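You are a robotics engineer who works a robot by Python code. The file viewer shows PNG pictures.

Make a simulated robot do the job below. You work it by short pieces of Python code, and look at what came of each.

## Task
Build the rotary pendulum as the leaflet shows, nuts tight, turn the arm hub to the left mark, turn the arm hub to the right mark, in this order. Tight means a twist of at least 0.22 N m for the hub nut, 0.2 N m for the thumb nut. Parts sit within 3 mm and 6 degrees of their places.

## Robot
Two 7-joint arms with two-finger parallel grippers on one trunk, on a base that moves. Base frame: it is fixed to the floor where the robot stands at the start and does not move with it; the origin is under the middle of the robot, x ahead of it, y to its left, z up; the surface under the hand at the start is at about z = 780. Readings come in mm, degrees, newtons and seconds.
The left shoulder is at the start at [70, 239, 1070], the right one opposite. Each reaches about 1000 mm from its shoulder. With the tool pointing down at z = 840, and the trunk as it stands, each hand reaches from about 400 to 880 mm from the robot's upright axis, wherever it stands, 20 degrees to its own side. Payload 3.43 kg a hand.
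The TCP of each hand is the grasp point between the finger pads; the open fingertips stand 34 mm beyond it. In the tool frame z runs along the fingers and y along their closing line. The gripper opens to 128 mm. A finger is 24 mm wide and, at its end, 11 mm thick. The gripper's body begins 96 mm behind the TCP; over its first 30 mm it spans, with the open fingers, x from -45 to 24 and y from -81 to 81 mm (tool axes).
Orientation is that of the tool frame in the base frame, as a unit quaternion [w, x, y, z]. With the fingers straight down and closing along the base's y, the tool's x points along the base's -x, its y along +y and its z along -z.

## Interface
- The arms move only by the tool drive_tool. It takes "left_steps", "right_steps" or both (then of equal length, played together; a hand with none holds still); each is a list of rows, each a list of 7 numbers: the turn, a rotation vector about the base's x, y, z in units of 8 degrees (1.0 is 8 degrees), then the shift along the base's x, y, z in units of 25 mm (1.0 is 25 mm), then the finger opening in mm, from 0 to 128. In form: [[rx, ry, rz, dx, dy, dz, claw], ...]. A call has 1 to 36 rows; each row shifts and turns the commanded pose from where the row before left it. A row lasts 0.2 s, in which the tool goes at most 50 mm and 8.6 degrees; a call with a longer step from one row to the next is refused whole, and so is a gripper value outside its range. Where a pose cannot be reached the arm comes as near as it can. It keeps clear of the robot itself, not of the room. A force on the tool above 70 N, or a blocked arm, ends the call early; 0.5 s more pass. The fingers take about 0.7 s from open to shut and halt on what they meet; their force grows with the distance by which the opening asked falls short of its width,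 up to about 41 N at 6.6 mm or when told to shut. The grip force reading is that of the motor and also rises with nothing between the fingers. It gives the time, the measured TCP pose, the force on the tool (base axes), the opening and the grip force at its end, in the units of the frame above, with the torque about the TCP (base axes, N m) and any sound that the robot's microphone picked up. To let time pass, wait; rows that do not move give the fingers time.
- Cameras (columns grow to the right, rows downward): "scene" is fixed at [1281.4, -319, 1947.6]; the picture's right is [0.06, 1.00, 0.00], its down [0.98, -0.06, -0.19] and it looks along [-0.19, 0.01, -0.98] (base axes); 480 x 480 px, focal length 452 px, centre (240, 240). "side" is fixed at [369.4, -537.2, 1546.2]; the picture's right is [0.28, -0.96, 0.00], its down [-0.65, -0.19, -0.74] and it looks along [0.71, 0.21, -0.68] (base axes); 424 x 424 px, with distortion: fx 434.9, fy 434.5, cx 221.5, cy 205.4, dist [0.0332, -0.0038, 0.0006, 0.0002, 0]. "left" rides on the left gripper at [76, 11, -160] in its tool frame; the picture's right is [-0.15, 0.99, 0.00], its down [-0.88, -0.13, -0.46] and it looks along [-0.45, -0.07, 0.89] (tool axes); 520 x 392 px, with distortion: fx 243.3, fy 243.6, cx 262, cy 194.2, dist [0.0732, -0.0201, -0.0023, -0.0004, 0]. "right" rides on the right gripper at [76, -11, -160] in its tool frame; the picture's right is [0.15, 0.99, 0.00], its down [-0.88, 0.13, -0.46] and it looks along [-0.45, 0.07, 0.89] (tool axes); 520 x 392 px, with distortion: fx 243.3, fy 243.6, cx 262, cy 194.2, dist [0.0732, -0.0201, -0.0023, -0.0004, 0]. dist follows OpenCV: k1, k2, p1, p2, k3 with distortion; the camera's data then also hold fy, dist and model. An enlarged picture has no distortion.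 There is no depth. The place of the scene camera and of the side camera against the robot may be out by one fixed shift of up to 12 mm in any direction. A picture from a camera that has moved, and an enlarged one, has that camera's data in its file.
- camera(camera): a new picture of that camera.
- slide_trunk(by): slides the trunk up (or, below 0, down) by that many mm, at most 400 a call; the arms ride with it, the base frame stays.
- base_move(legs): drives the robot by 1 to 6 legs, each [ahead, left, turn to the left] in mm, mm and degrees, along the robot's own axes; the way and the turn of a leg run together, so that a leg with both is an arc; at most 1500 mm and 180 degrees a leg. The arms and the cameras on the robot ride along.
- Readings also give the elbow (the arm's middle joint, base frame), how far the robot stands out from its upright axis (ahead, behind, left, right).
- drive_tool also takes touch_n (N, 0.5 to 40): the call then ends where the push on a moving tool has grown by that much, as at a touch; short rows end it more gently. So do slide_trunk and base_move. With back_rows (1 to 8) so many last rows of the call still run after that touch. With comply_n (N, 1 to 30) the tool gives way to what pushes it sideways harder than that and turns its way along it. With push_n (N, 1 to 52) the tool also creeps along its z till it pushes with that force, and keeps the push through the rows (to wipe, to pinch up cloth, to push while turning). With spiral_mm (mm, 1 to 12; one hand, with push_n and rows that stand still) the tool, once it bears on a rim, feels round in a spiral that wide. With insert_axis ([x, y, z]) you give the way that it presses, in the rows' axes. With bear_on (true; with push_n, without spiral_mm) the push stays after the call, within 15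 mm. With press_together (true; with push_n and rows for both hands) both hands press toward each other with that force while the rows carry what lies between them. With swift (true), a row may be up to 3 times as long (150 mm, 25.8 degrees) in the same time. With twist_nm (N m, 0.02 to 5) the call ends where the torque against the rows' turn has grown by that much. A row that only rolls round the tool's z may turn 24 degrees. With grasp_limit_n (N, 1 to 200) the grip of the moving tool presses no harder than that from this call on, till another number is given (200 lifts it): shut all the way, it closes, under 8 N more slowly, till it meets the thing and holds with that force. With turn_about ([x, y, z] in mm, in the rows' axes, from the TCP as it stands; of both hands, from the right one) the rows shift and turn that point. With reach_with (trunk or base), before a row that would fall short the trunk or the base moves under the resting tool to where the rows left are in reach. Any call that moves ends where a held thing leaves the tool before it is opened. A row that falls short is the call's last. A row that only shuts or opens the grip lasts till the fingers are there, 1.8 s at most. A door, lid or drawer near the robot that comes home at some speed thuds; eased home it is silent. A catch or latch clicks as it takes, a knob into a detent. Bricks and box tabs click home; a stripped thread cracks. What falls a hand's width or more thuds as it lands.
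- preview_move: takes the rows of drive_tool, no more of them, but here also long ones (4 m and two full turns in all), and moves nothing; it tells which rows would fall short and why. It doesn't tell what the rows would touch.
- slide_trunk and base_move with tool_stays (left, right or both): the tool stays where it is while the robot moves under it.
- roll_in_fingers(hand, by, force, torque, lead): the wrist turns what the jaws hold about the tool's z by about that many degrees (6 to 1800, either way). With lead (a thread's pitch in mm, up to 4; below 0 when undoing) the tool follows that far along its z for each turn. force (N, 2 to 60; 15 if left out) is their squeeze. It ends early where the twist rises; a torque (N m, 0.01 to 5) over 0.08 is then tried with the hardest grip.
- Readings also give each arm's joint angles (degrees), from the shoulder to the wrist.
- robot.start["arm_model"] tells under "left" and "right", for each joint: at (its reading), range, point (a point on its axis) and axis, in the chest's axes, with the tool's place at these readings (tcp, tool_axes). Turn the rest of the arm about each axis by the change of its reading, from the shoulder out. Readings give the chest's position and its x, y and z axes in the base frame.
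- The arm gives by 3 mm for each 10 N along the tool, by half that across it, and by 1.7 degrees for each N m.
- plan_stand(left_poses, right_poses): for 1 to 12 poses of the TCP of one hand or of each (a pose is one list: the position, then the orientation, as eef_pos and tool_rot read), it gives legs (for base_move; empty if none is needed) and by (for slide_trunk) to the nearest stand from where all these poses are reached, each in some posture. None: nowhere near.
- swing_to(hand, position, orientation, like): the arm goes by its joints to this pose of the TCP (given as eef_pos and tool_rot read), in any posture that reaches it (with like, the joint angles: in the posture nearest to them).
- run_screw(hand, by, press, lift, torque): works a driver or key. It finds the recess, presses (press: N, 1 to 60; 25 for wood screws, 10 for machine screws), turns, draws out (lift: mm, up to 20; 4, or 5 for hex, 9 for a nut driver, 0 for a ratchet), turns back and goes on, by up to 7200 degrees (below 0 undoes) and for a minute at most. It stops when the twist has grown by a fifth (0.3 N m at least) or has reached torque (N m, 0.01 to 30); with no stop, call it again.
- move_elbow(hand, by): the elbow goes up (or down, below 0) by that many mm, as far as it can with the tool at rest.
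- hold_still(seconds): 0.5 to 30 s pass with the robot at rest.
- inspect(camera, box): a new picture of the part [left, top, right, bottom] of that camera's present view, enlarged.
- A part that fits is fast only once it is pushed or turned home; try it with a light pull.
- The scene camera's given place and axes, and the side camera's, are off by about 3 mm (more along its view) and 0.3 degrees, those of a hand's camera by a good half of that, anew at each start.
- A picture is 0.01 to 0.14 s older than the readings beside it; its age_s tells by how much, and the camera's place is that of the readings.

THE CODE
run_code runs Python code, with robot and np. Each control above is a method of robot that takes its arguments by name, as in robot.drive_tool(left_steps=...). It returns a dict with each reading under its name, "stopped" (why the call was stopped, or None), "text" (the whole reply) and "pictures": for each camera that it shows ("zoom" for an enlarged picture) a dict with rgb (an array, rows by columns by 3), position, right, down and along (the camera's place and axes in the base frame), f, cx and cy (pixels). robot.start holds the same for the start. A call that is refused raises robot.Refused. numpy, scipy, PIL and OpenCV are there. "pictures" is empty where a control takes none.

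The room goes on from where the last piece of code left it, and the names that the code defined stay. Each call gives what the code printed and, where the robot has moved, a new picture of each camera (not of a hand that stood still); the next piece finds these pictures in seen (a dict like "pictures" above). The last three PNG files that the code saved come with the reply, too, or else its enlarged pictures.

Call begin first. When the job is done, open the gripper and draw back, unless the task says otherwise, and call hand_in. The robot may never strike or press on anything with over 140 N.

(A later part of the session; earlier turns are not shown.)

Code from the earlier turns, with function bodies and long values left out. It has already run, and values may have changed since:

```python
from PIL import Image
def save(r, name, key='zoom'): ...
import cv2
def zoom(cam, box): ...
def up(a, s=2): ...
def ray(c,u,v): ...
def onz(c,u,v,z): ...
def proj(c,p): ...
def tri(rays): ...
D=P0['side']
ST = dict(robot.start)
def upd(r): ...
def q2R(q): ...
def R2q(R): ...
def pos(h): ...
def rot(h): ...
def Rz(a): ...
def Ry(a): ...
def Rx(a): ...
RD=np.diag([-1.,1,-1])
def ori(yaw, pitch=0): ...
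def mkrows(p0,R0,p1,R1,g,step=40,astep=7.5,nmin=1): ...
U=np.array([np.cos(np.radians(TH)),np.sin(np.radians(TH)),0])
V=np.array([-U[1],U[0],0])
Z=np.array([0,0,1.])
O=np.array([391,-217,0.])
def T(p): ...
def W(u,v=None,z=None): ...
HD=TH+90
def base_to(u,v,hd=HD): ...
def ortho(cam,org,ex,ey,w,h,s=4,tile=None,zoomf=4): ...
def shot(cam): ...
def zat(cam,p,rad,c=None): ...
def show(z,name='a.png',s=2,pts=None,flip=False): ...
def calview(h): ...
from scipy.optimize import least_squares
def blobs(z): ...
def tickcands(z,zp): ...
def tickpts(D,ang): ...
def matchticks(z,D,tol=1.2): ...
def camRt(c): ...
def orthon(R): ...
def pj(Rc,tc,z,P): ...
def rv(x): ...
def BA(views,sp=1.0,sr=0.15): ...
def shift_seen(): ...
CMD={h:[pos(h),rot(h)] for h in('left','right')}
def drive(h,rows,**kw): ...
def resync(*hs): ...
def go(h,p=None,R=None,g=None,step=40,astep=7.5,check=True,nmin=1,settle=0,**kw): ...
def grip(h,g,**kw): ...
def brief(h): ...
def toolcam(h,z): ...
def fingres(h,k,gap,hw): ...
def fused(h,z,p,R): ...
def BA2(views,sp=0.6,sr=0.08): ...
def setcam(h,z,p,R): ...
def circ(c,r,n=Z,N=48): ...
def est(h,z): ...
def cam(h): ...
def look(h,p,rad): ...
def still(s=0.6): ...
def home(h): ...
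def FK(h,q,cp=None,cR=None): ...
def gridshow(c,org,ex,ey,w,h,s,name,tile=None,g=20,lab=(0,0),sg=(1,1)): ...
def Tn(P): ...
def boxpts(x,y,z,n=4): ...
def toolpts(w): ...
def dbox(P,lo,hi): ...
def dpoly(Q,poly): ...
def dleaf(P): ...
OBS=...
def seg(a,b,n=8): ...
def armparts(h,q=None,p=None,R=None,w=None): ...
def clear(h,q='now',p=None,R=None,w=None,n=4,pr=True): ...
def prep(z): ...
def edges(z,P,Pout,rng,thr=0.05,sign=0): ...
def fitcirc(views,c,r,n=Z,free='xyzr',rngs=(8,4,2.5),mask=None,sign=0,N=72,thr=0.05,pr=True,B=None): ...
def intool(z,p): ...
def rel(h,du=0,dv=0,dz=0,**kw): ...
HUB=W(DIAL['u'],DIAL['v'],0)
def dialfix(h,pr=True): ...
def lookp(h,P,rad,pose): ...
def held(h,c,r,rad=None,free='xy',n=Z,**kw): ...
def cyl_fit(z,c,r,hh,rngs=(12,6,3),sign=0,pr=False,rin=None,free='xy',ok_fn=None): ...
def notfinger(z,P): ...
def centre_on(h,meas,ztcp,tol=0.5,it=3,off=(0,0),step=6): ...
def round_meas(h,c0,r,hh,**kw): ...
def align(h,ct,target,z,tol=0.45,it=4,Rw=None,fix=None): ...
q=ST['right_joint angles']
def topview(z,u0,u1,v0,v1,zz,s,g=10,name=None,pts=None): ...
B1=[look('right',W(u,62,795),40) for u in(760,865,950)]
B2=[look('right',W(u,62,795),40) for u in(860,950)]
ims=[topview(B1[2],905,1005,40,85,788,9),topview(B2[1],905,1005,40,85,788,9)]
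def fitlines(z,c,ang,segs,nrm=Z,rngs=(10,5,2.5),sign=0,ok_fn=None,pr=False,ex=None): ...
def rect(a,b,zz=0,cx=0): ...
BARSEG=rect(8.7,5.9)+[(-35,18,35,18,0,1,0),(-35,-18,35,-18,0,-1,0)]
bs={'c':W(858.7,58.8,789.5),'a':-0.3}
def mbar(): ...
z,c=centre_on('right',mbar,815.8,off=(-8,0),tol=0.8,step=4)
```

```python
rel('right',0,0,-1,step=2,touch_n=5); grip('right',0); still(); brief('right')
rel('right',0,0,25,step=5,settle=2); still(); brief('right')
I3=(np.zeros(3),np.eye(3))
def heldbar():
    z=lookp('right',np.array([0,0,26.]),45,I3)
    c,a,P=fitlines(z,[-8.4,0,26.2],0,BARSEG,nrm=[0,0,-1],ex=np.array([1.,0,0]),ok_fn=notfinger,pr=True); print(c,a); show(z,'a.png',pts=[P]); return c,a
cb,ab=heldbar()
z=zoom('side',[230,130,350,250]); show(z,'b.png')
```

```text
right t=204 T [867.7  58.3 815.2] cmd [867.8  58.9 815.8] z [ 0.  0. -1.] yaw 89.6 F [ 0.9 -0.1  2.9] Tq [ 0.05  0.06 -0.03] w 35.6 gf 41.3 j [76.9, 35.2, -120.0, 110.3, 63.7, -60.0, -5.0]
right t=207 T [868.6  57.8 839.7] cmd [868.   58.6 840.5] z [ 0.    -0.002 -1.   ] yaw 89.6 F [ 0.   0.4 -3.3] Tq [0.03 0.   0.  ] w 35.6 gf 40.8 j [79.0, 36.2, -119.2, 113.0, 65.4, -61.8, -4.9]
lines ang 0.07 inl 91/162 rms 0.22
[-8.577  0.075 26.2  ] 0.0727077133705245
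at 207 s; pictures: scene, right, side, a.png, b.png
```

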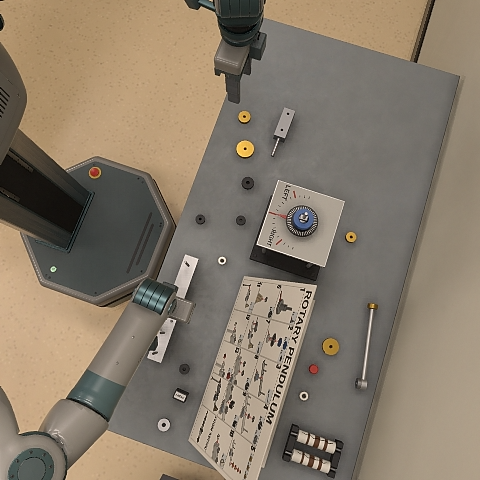

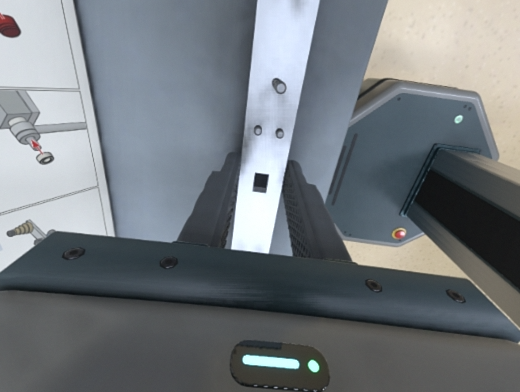

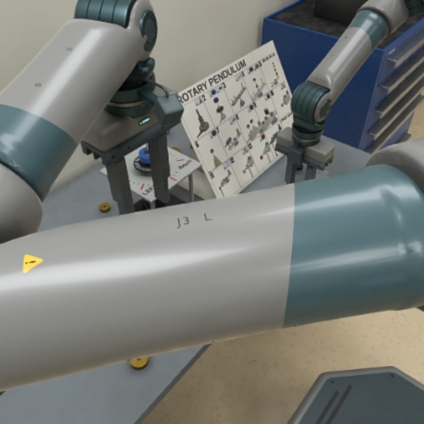

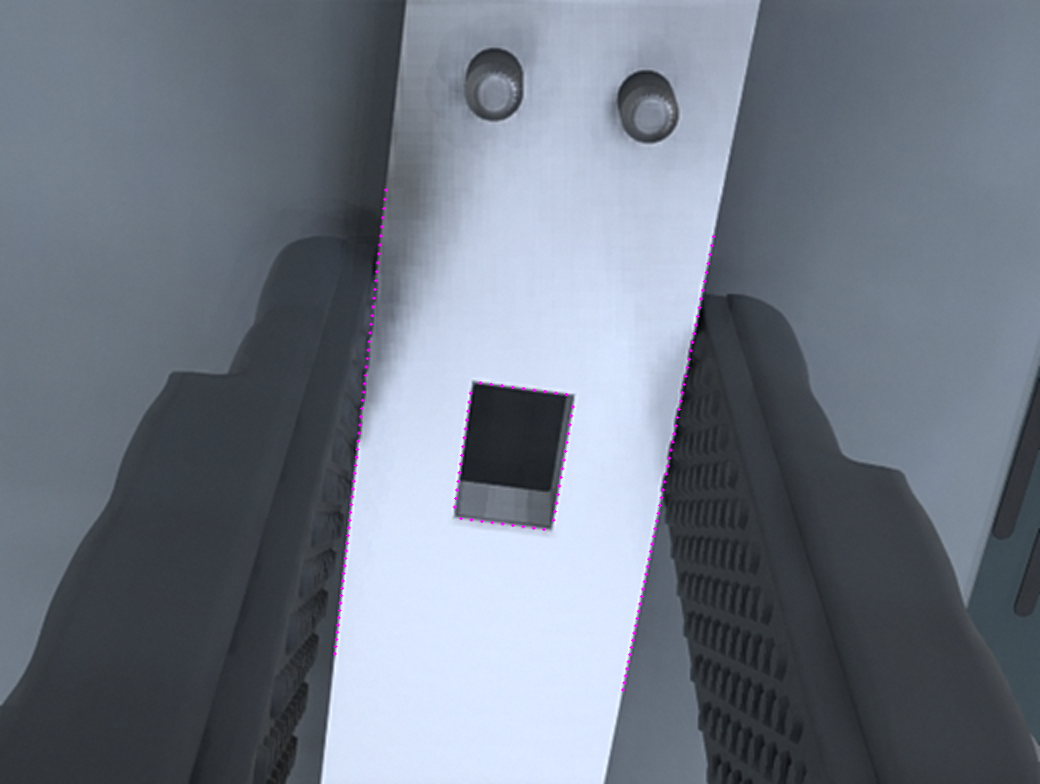

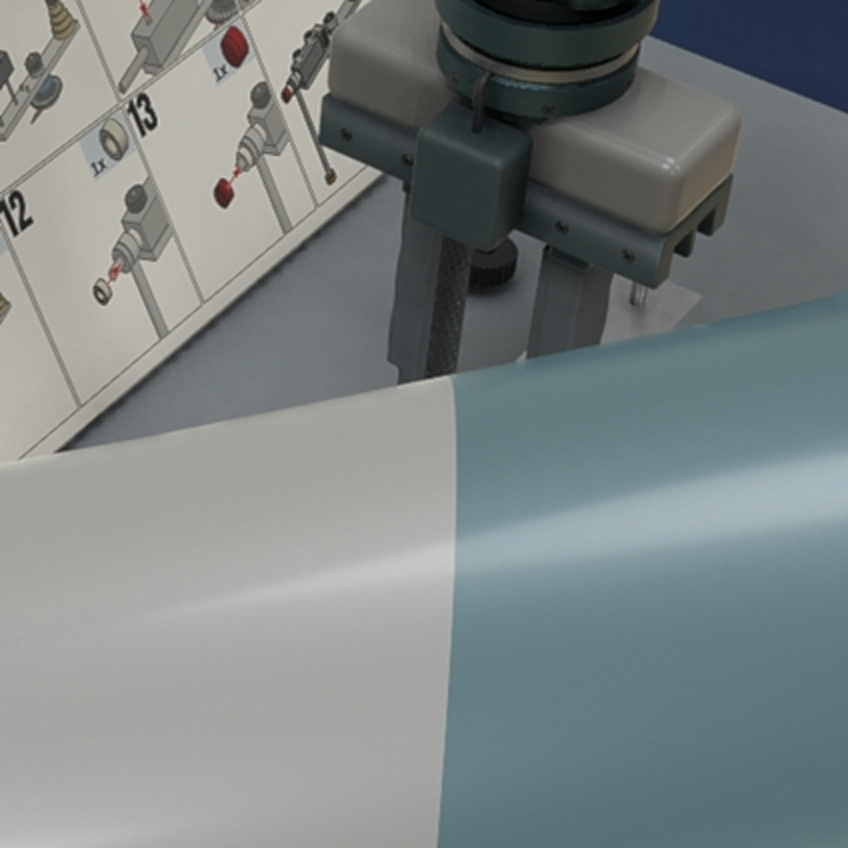

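```python
go('left',W(330,60,1130),ori(HD))
go('right',W(850,60,1110),step=30)
Rb=ori(HD-0.35)
go('right',W(680,200,1110),Rb,step=25,astep=5); 
tp=HUB-Rb@cb; tp[2]=1085
go('right',tp,Rb,step=20,settle=2); still(); clear('right'); brief('right')
cb,ab=heldbar()
p,R=align('right',cb,HUB,1078,tol=0.6)
show(look('right',W(600,270,980),75),'b.png')
```

```text
right clear [(32, 'fing', 'shaft'), (113, 'fing', 'stand'), (127, 'body', 'shaft'), (127, 'fing', 'leaf')]
right t=218 T [ 599.2  279.1 1083.9] cmd [ 600.4  279.1 1084.8] z [ 0.002 -0.001 -1.   ] yaw -0.3 F [ 0.   0.2 -2.5] Tq [ 0.01 -0.02 -0.02] w 35.6 gf 40.9 j [97.9, -3.3, -106.8, 58.2, 105.7, -79.6, 58.7]
lines ang 0.06 inl 82/162 rms 0.55
[-8.526  0.062 26.2  ] 0.06147448224461141
  err [-0.3  -0.32] z 1083.4
  err [-0.41  0.75] z 1078.7
  err [-0.41 -0.18] z 1078.5
at 221 s; pictures: scene, right, left, side, a.png, b.png
```

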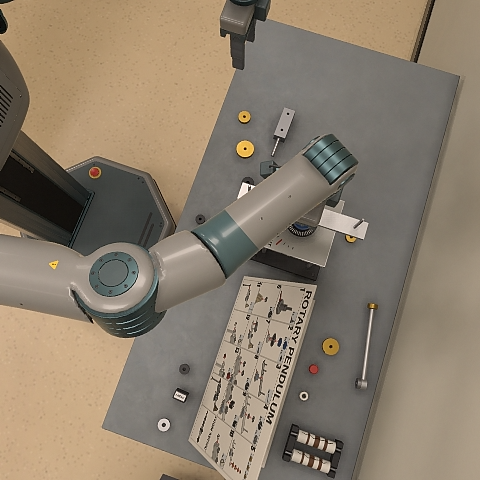

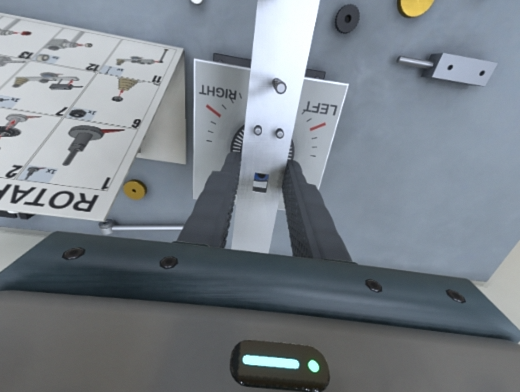

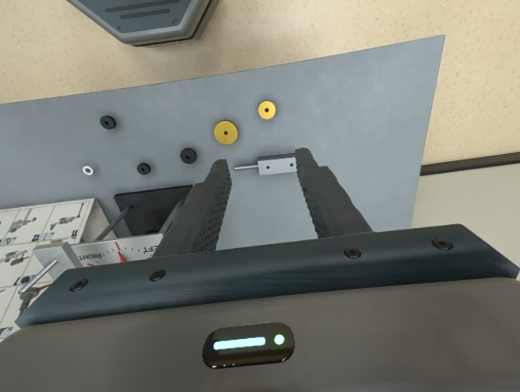

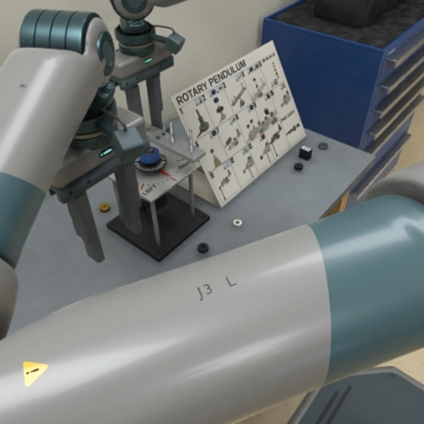

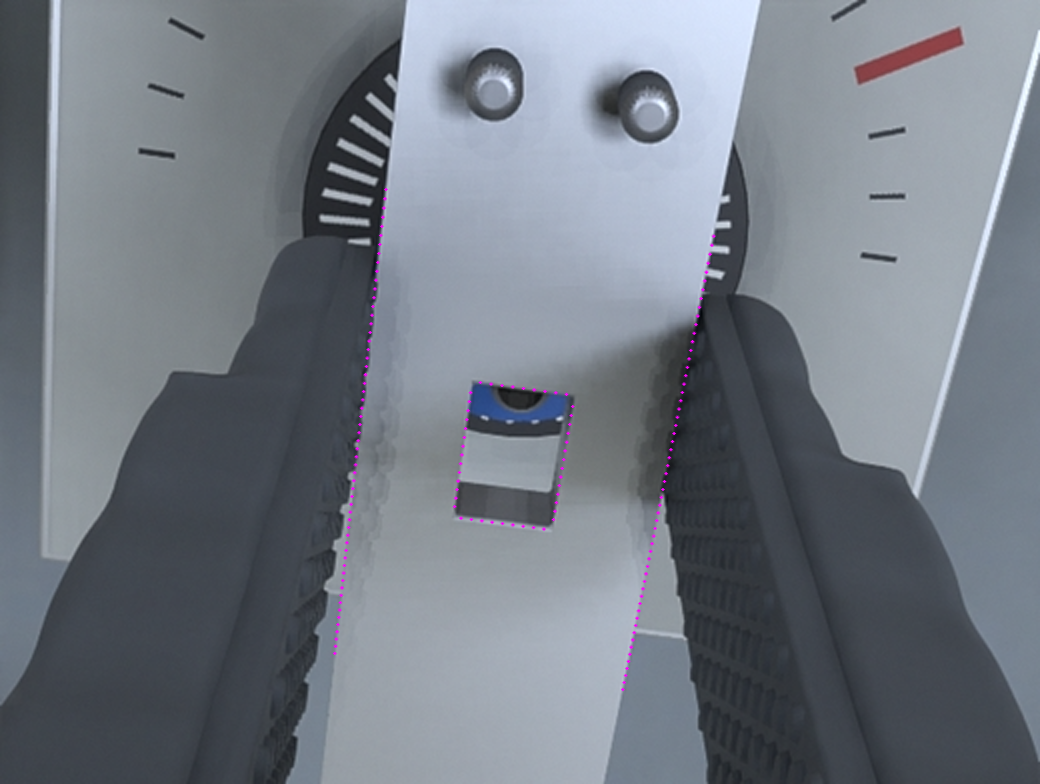

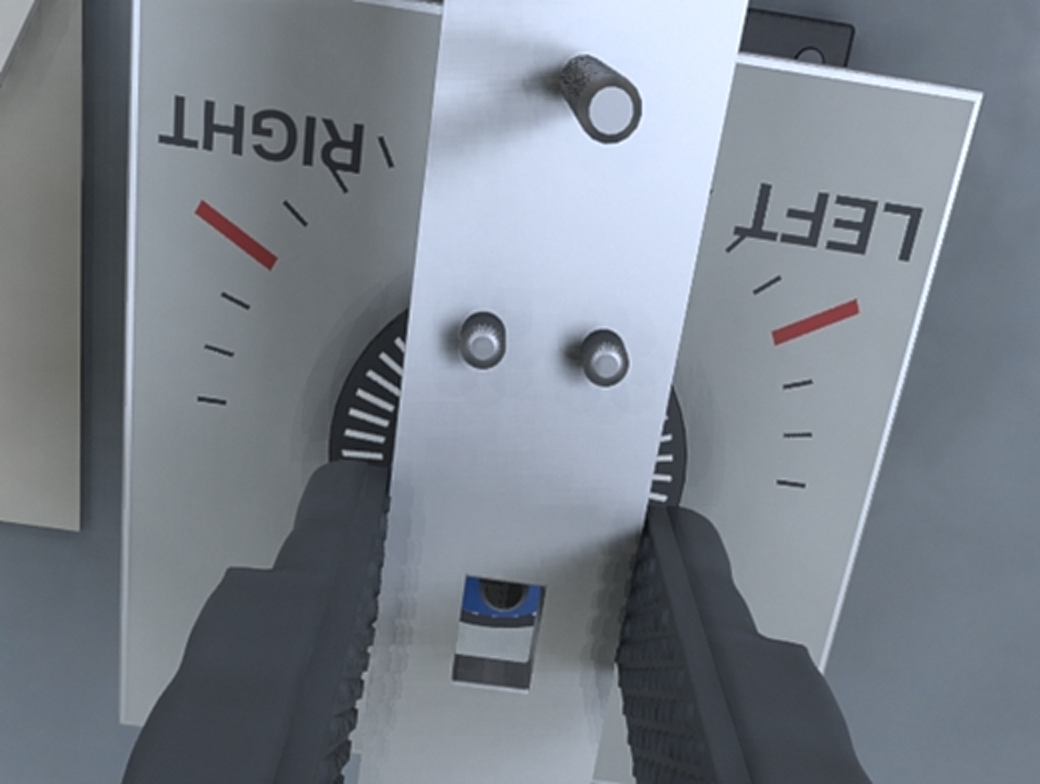

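```python
go('right',CMD['right'][0]+[0,0,-15],step=3,touch_n=5); 
p,R=align('right',cb,HUB,1043.5,tol=0.4)
z=lookp('right',np.array([-8,0,26.]),20,I3); show(z,'a.png')
go('right',CMD['right'][0]+[0,0,-17],step=1.5,touch_n=7); brief('right')
p,R=dialfix('right'); print(T(p+R@cb))
z=lookp('right',np.array([-8,0,26.]),20,I3); show(z,'b.png')
```

```text
err [-0.11 -1.17] z 1062.8
  err [0.49 0.59] z 1043.0
  err [0.46 0.58] z 1043.1
  err [-0.55 -0.26] z 1043.2
  err [0.03 0.04] z 1044.0
STOPPED: stopped in row 12 (right hand): the force on the tool changed by as much as was asked; the commanded pose now lies on the row's line, as far along as the tool got
right t=232 T [ 600.8  279.4 1032.4] cmd [ 600.8  279.4 1032.4] z [ 0.  0. -1.] yaw -0.3 F [-1.7  0.1 -2.3] Tq [0.01 0.05 0.01] w 35.6 gf 40.6 j [94.1, -3.9, -109.2, 57.4, 104.1, -75.8, 58.6]
dialfix 10 [ 0.05 -0.39 -0.47 -0.01 -0.03  0.01] rms 0.69
[ 600.736  287.977 1004.862]
at 232 s; pictures: scene, right, side, a.png, b.png
```

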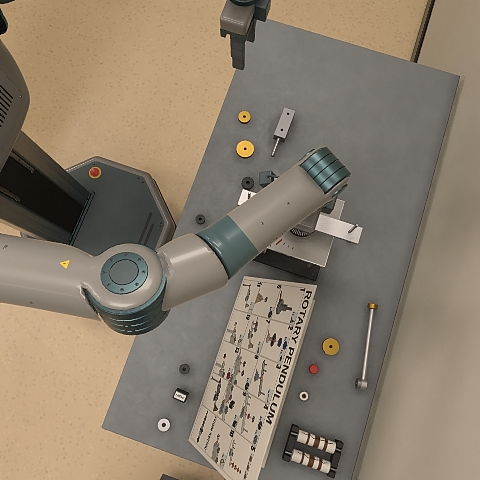

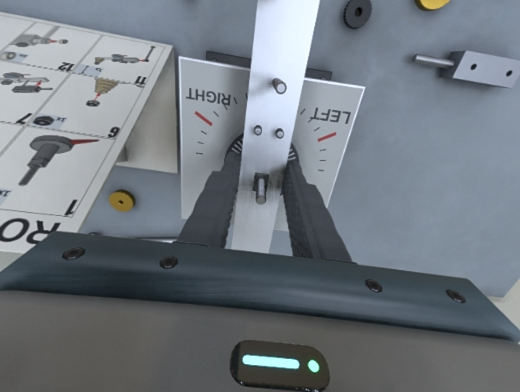

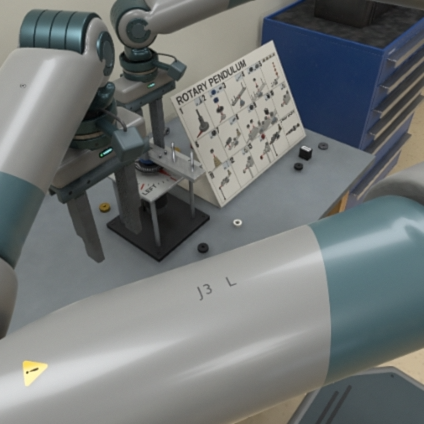

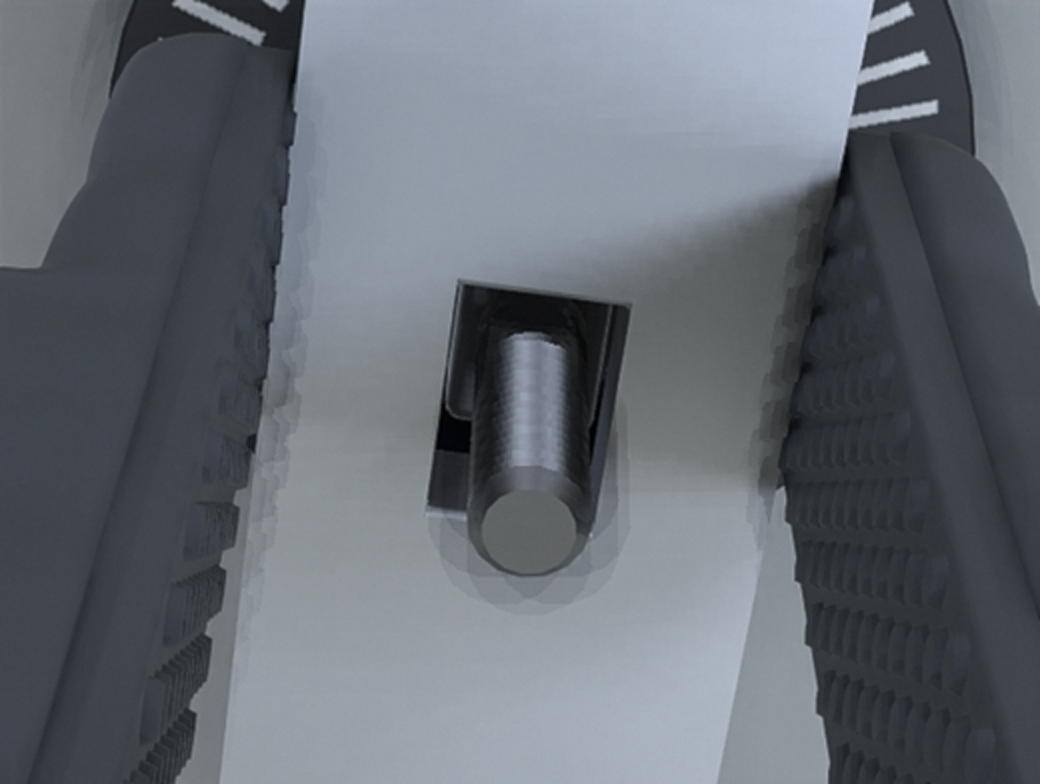

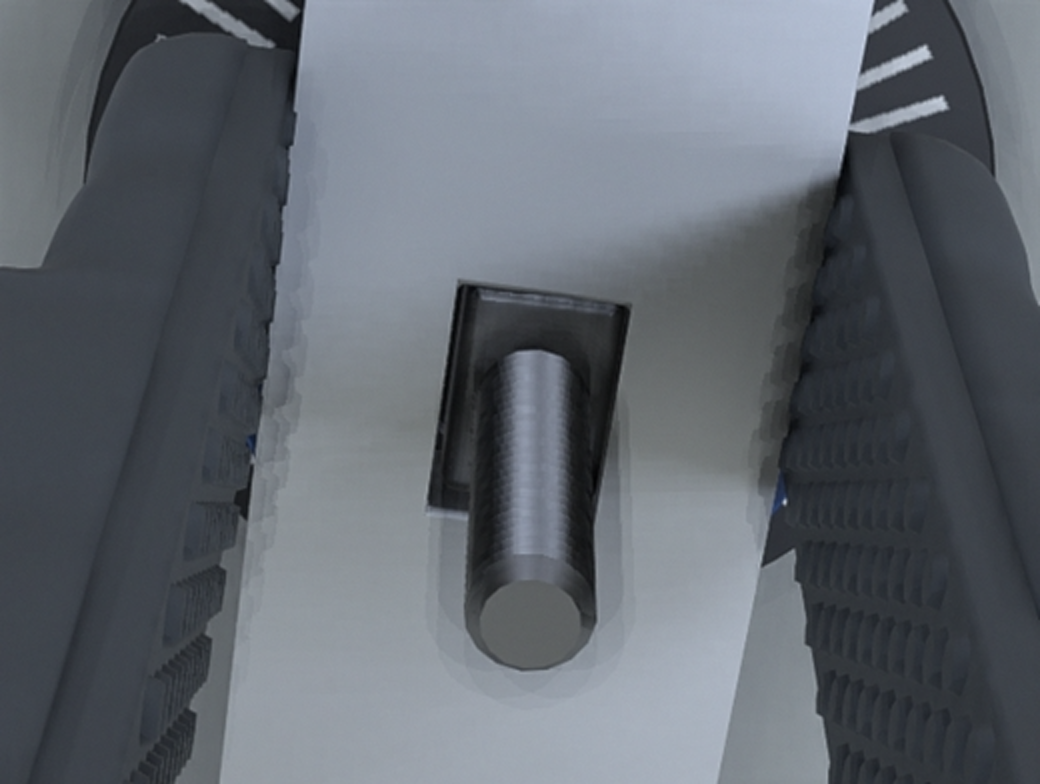

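```python
grip('right',42); grip('right',54); rel('right',0,0,90,step=15); still()
show(look('right',W(600,250,1000),110),'a.png')
OBS['bar']=lambda P:dbox(P,(580,140,994),(621,415,1050))
go('right',W(850,60,1130),ori(HD)); go('right',W(1050,30,1100),ori(HD-45,15),settle=2); still(); brief('right'); clear('right')
CA=cam('right'); show(CA,'b.png')
show(zoom('side',[250,0,424,174]),'c.png')
```

```text
right t=241 T [1049.3   30.2 1099.1] cmd [1049.9   30.1 1099.8] z [ 0.184  0.185 -0.965] yaw -44.9 F [ 0.1  0.  -1. ] Tq [-0.02  0.01  0.02] w 53.4 gf 0.0 j [117.4, 65.3, -122.3, 138.2, 78.2, -83.4, 116.3]
right clear [(127, 'fore', 'cab'), (129, 'body', 'cab'), (138, 'fing', 'cab'), (152, 'box', 'cab')]
at 241 s; pictures: scene, right, side, a.png, b.png, c.png
```

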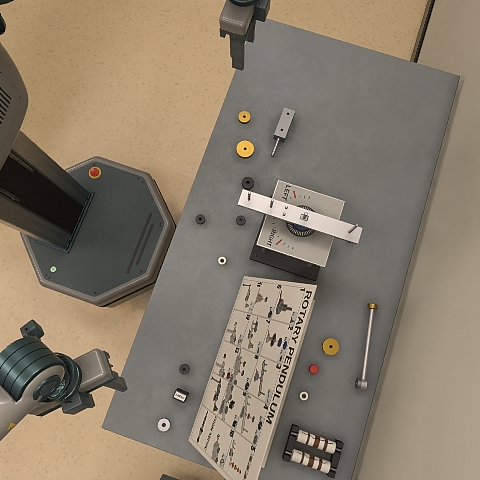

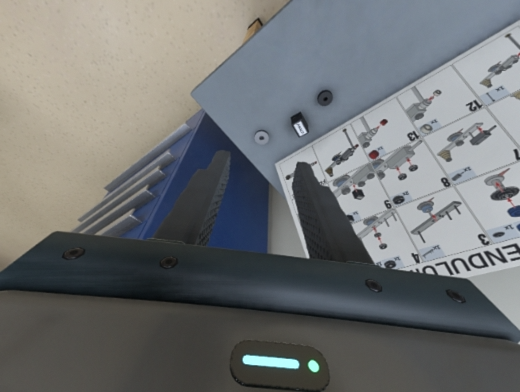

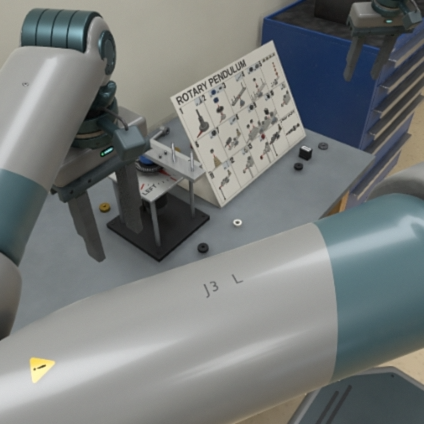

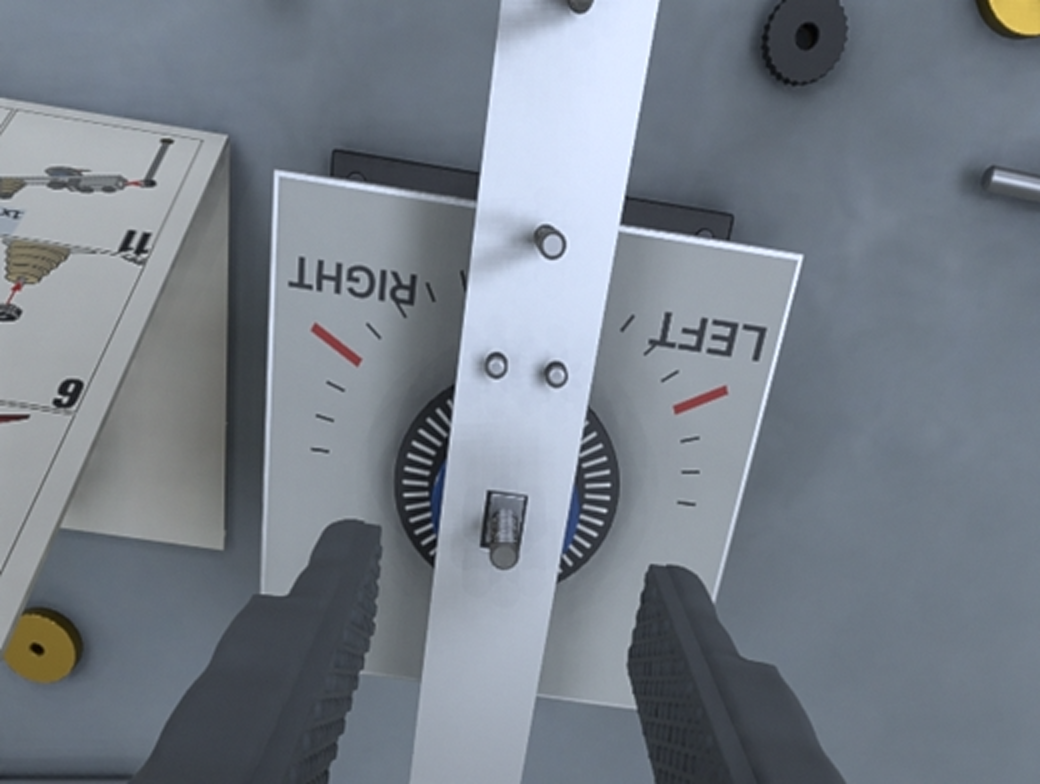

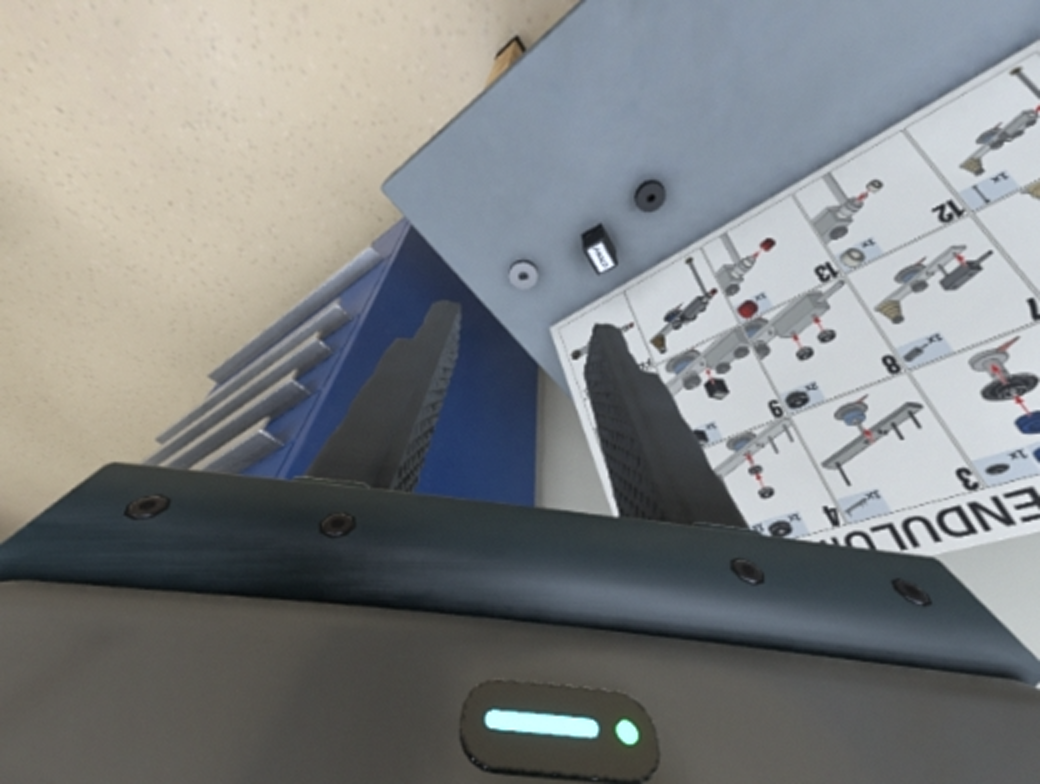

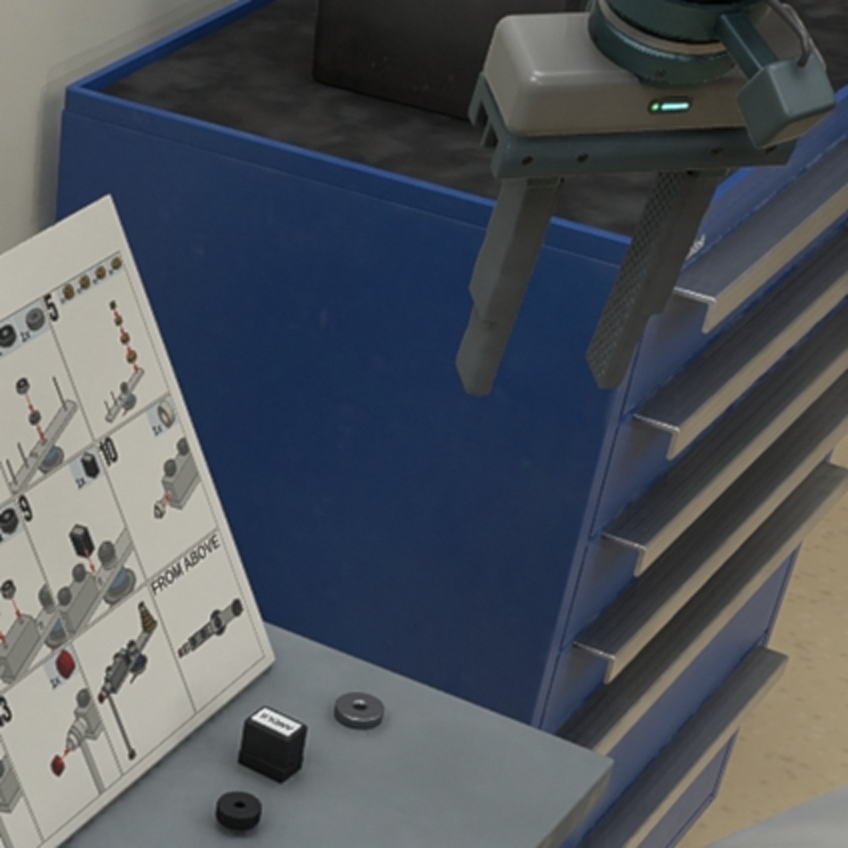

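```python
o,d=ray(D,263.7,18.5); t=(595-T(o)[1])/(d@V); print(T(o+t*d))
o,d=ray(CA,268,250); t=(595-T(o)[1])/(d@V); print(T(o+t*d))
o,d=ray(D,250+315*174/848,80*174/848); print(T(onz(D,250+315*174/848,80*174/848,900)))
OBS['cab']=lambda P:np.minimum(dbox(P,(1380,90,0),(2400,620,1000)),dbox(P,(1500,200,0),(2400,620,1250)))
go('right',W(1130,140,930),ori(HD-10),g=56,settle=2); still(); clear('right')
VA=look('right',W(1139,132,788),28)
go('right',W(1139,100,870),ori(HD-10),settle=2); still(); clear('right')
VB=look('right',W(1139,132,788),28)
c1,r1=fitcirc([VA,VB],W(1139,132,787),16.5,rngs=(20,8,3))
c2,r2=fitcirc([VA,VB],c1,5.2)
show(VA,'b.png',pts=[circ(c1,r1),circ(c2,r2)]);show(VB,'c.png',pts=[circ(c1,r1),circ(c2,r2)])
```

```text
[1480.968  595.     968.883]
[1467.897  595.     655.145]
[1793.673  550.148  900.   ]
right clear [(97, 'fing', 'leaf'), (125, 'box', 'leaf'), (126, 'body', 'leaf'), (133, 'fing', 'table')]
right clear [(74, 'fing', 'table'), (105, 'fing', 'leaf'), (134, 'box', 'leaf'), (135, 'body', 'leaf')]
circle [1141.43  129.96  786.85] d=29.31 inl 64/144 rms 0.28
circle [1141.86  129.5   787.79] d=9.53 inl 77/144 rms 0.41
at 246 s; pictures: scene, right, side, b.png, c.png
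```

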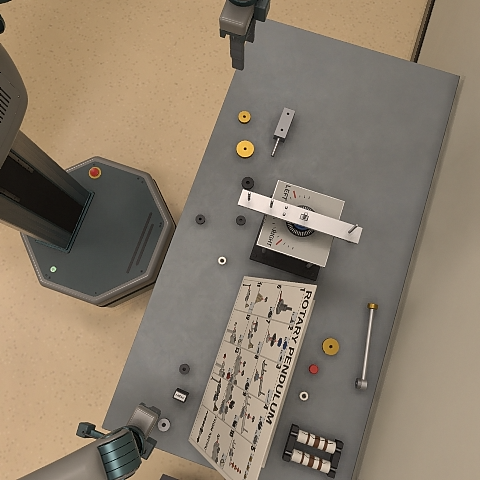

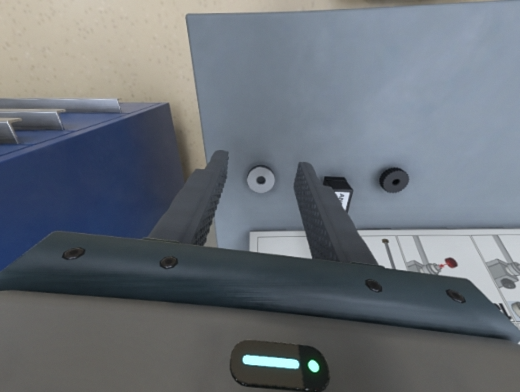

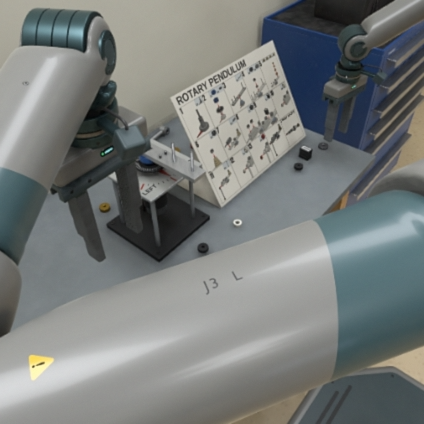

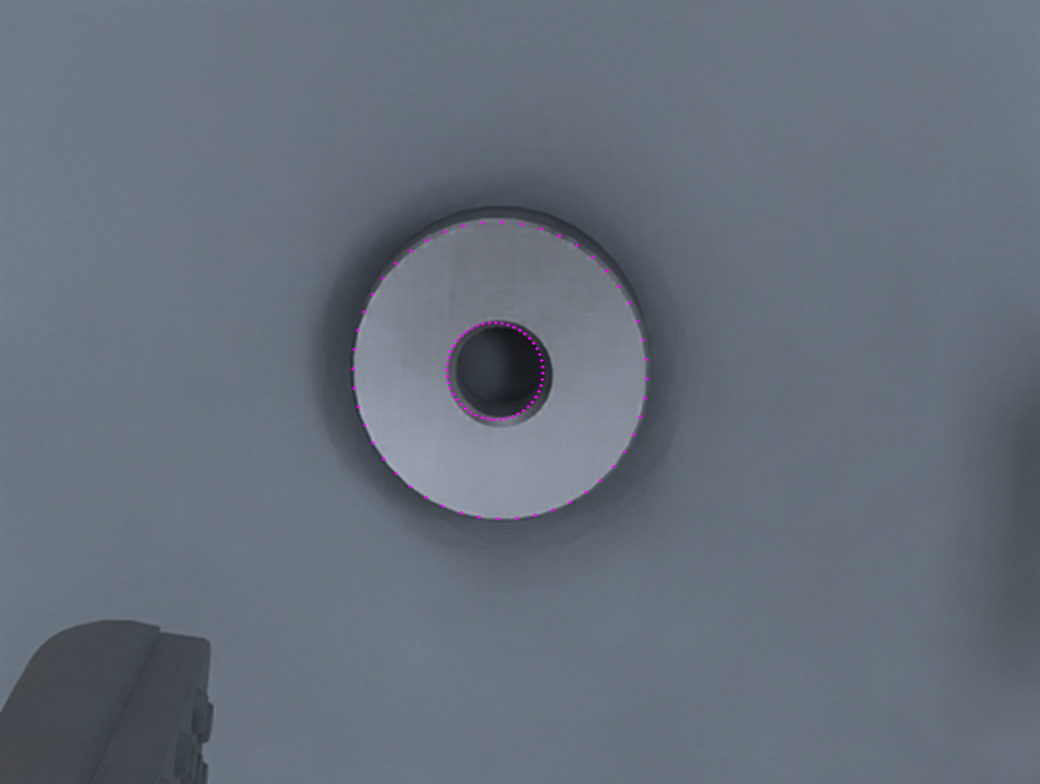

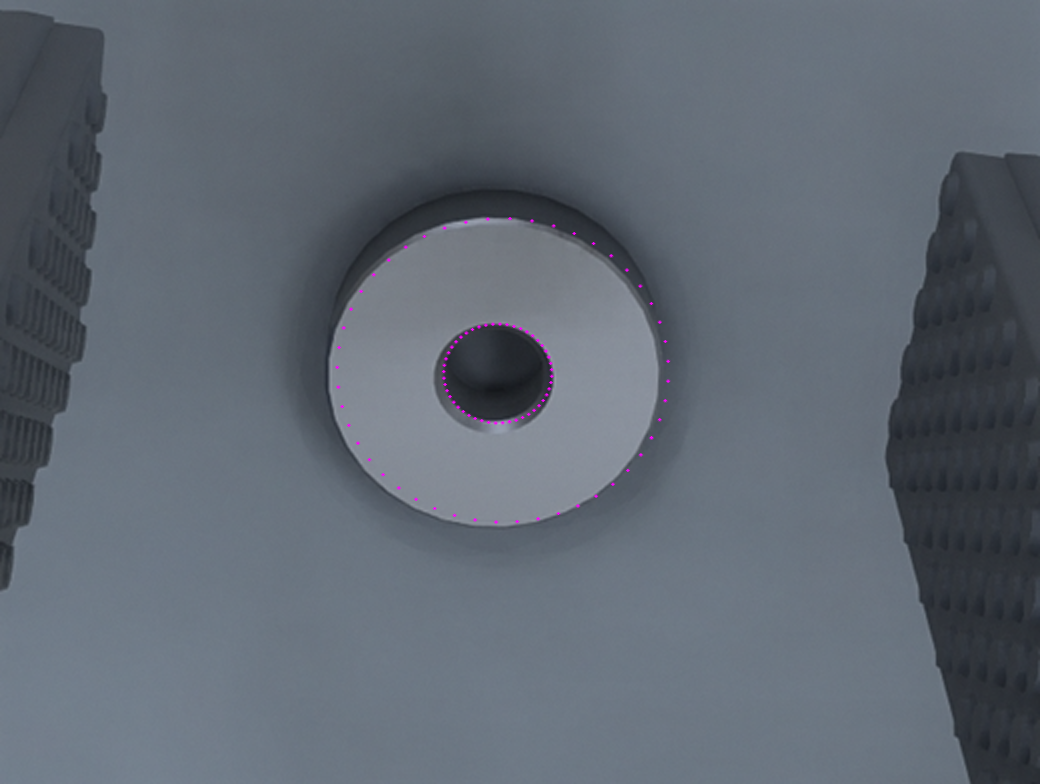

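```python
def pick_round(h,c,r,hh,zg=815.5,name='a.png',gw=None,**kw):
    R=CMD[h][1]; c=np.array(c,float)
    go(h,[c[0],c[1],850],R,g=gw or 2*r+18,step=20,settle=2); still(); 
    m=round_meas(h,c,r,hh,**kw)
    z,c=centre_on(h,m,zg+10,it=1,tol=1.0)
    z,c=centre_on(h,m,zg,tol=0.5,step=4)
    show(z,name,pts=[circ(c,r),circ(c-[0,0,hh],r)]); clear(h,n=5); return z,c
def heldcyl(h,ztop,r,hh,name='b.png',c0=(0,0),rin=None,free='xy',**kw):
    Rt=RD; z=lookp(h,Rt@np.array([c0[0],c0[1],ztop]),max(r*1.5,22),(np.zeros(3),Rt))
    c,r,inl=cyl_fit(z,Rt@np.array([c0[0],c0[1],ztop]),r,hh,ok_fn=notfinger,free=free,**kw); P=[circ(c,r),circ(c-[0,0,hh],r)]
    print('held',(Rt.T@c).round(2),'inl',inl,'d %.2f'%(2*r))
    if rin:
        c2,r2=fitcirc([z],c,rin,free='xyr',B=np.eye(3),rngs=(5,2.5),pr=False); P.append(circ(c2,r2)); print('  hole',(Rt.T@c2).round(2),'d %.2f'%(2*r2))
    if name: show(z,name,pts=P)
    return Rt.T@c
z,c=pick_round('right',W(1141.5,130,787.7),15,7.7)
zt=intool(z,c)[2]
grip('right',0); still(); brief('right'); rel('right',0,0,30,step=8); still()
cb=heldcyl('right',zt,15,7.7,rin=5.2)
```

```text
part in tool [ 2.02 -0.93 61.17] T [1141.7  130.   787.7] tcp z 848.9
  part in tool [-0.75  0.53 38.16] T [1141.8  128.9  787.7] tcp z 825.9
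  part in tool [-1.28  0.44 38.16] T [1142.   129.4  787.7] tcp z 825.9
  part in tool [ 0.39  1.52 28.72] T [1141.2  129.6  787.7] tcp z 816.4
  part in tool [-0.04 -0.84 28.88] T [1141.9  129.6  787.7] tcp z 816.6
  part in tool [ 0.93  1.09 27.56] T [1141.3  129.7  787.7] tcp z 815.3
right clear [(19, 'fing', 'table'), (52, 'fing', 'leaf'), (79, 'box', 'leaf'), (80, 'body', 'leaf'), (114, 'body', 'table')]
right t=255 T [1142.6  130.3  814.8] cmd [1141.8  129.7  815.8] z [ 0.003 -0.003 -1.   ] yaw -9.7 F [-0.6 -0.  -0.4] Tq [ 0.01  0.01 -0.02] w 29.0 gf 41.1 j [80.0, 56.9, -120.1, 89.5, 83.3, -51.6, 45.5]
held [ 0.37  0.05 27.56] inl 23 d 30.00
  hole [ 0.45  0.01 27.56] d 10.49
at 257 s; pictures: scene, right, side, a.png, b.png
```

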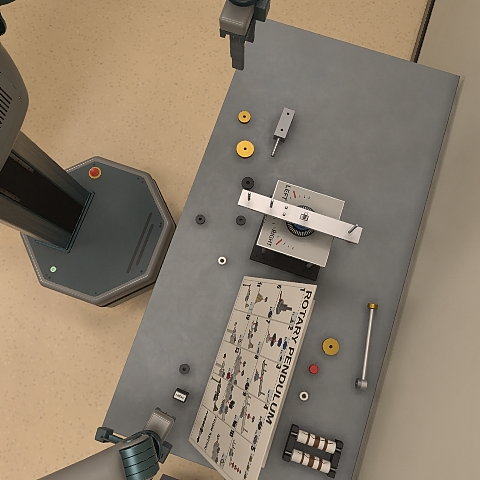

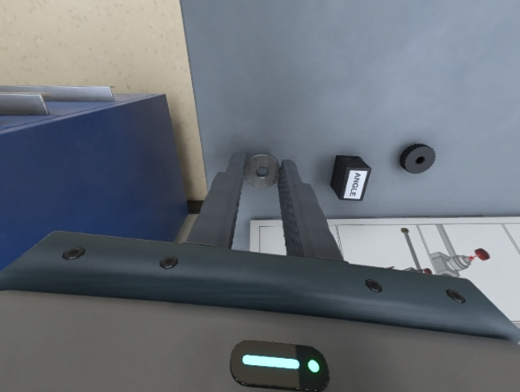

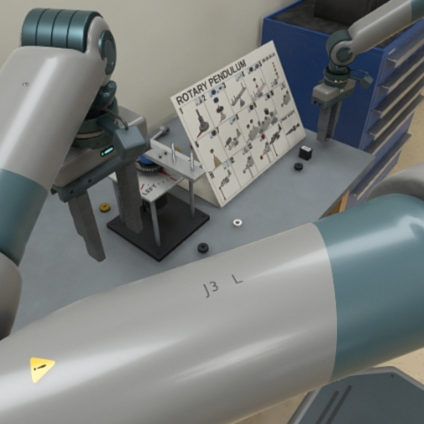

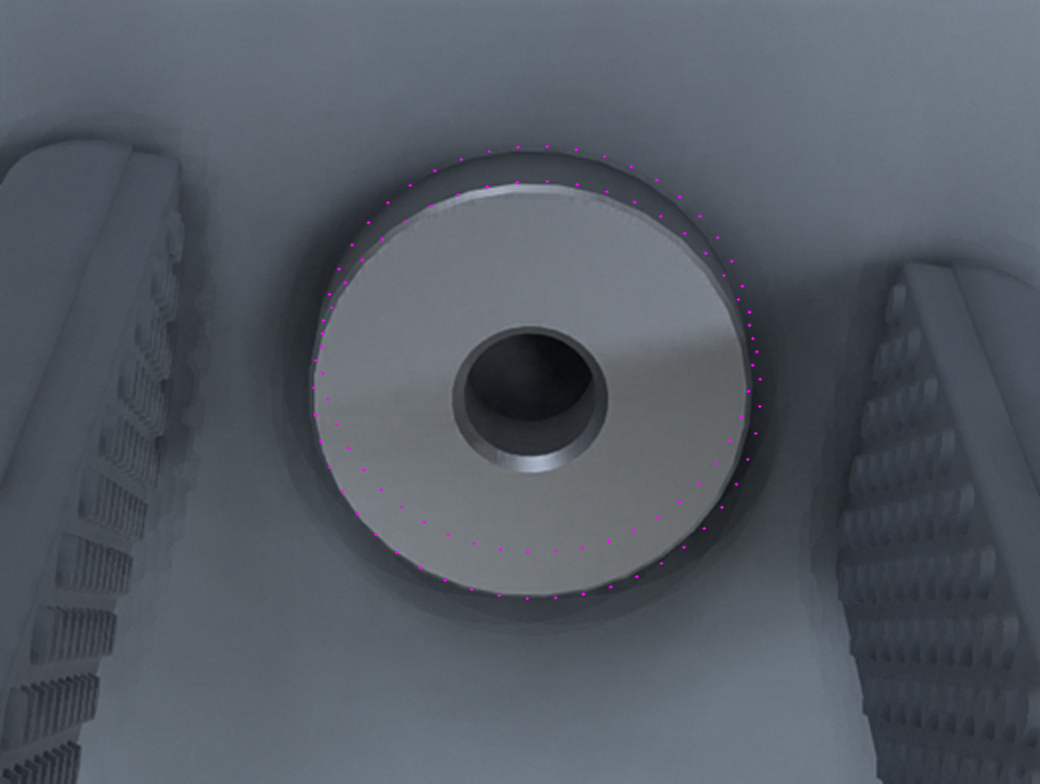

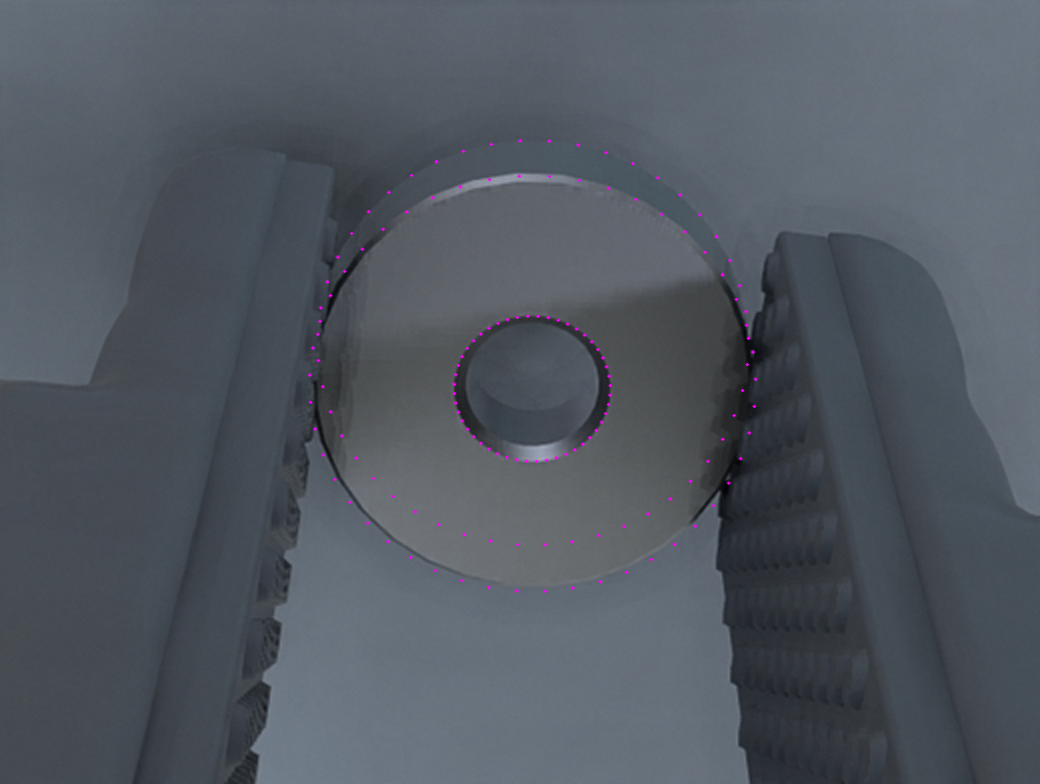

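```python
cb=np.array([0.45,0,27.6])
go('right',W(1100,60,1000)); go('right',W(900,60,1125),ori(HD)); go('right',HUB+[0,0,1120]); go('right',HUB+[0,0,1085],step=12,settle=2); still()
p,R=align('right',cb,HUB,1075,tol=0.4)
z=lookp('right',np.array([0,0,30.]),20,I3); show(z,'a.png')
go('right',CMD['right'][0]+[0,0,-38],step=2,touch_n=7); brief('right')
p,R=dialfix('right'); print(T(p+R@cb))
```

```text
err [ 1.66 -0.11] z 1083.2
  err [ 0.19 -0.34] z 1075.2
STOPPED: stopped in row 19 (right hand): the force on the tool changed by as much as was asked; the commanded pose now lies on the row's line, as far along as the tool got
right t=272 T [ 600.2  288.9 1042. ] cmd [ 600.2  288.9 1042. ] z [ 0.  0. -1.] yaw -0.2 F [-1.5 -0.2  0.2] Tq [0.03 0.02 0.01] w 29.0 gf 41.2 j [92.4, -4.2, -104.6, 54.4, 100.5, -79.2, 56.9]
dialfix 10 [ 0.09 -0.96 -0.59 -0.01 -0.03 -0.02] rms 0.79
[ 600.904  288.045 1013.233]
at 272 s; pictures: scene, right, side, a.png
```

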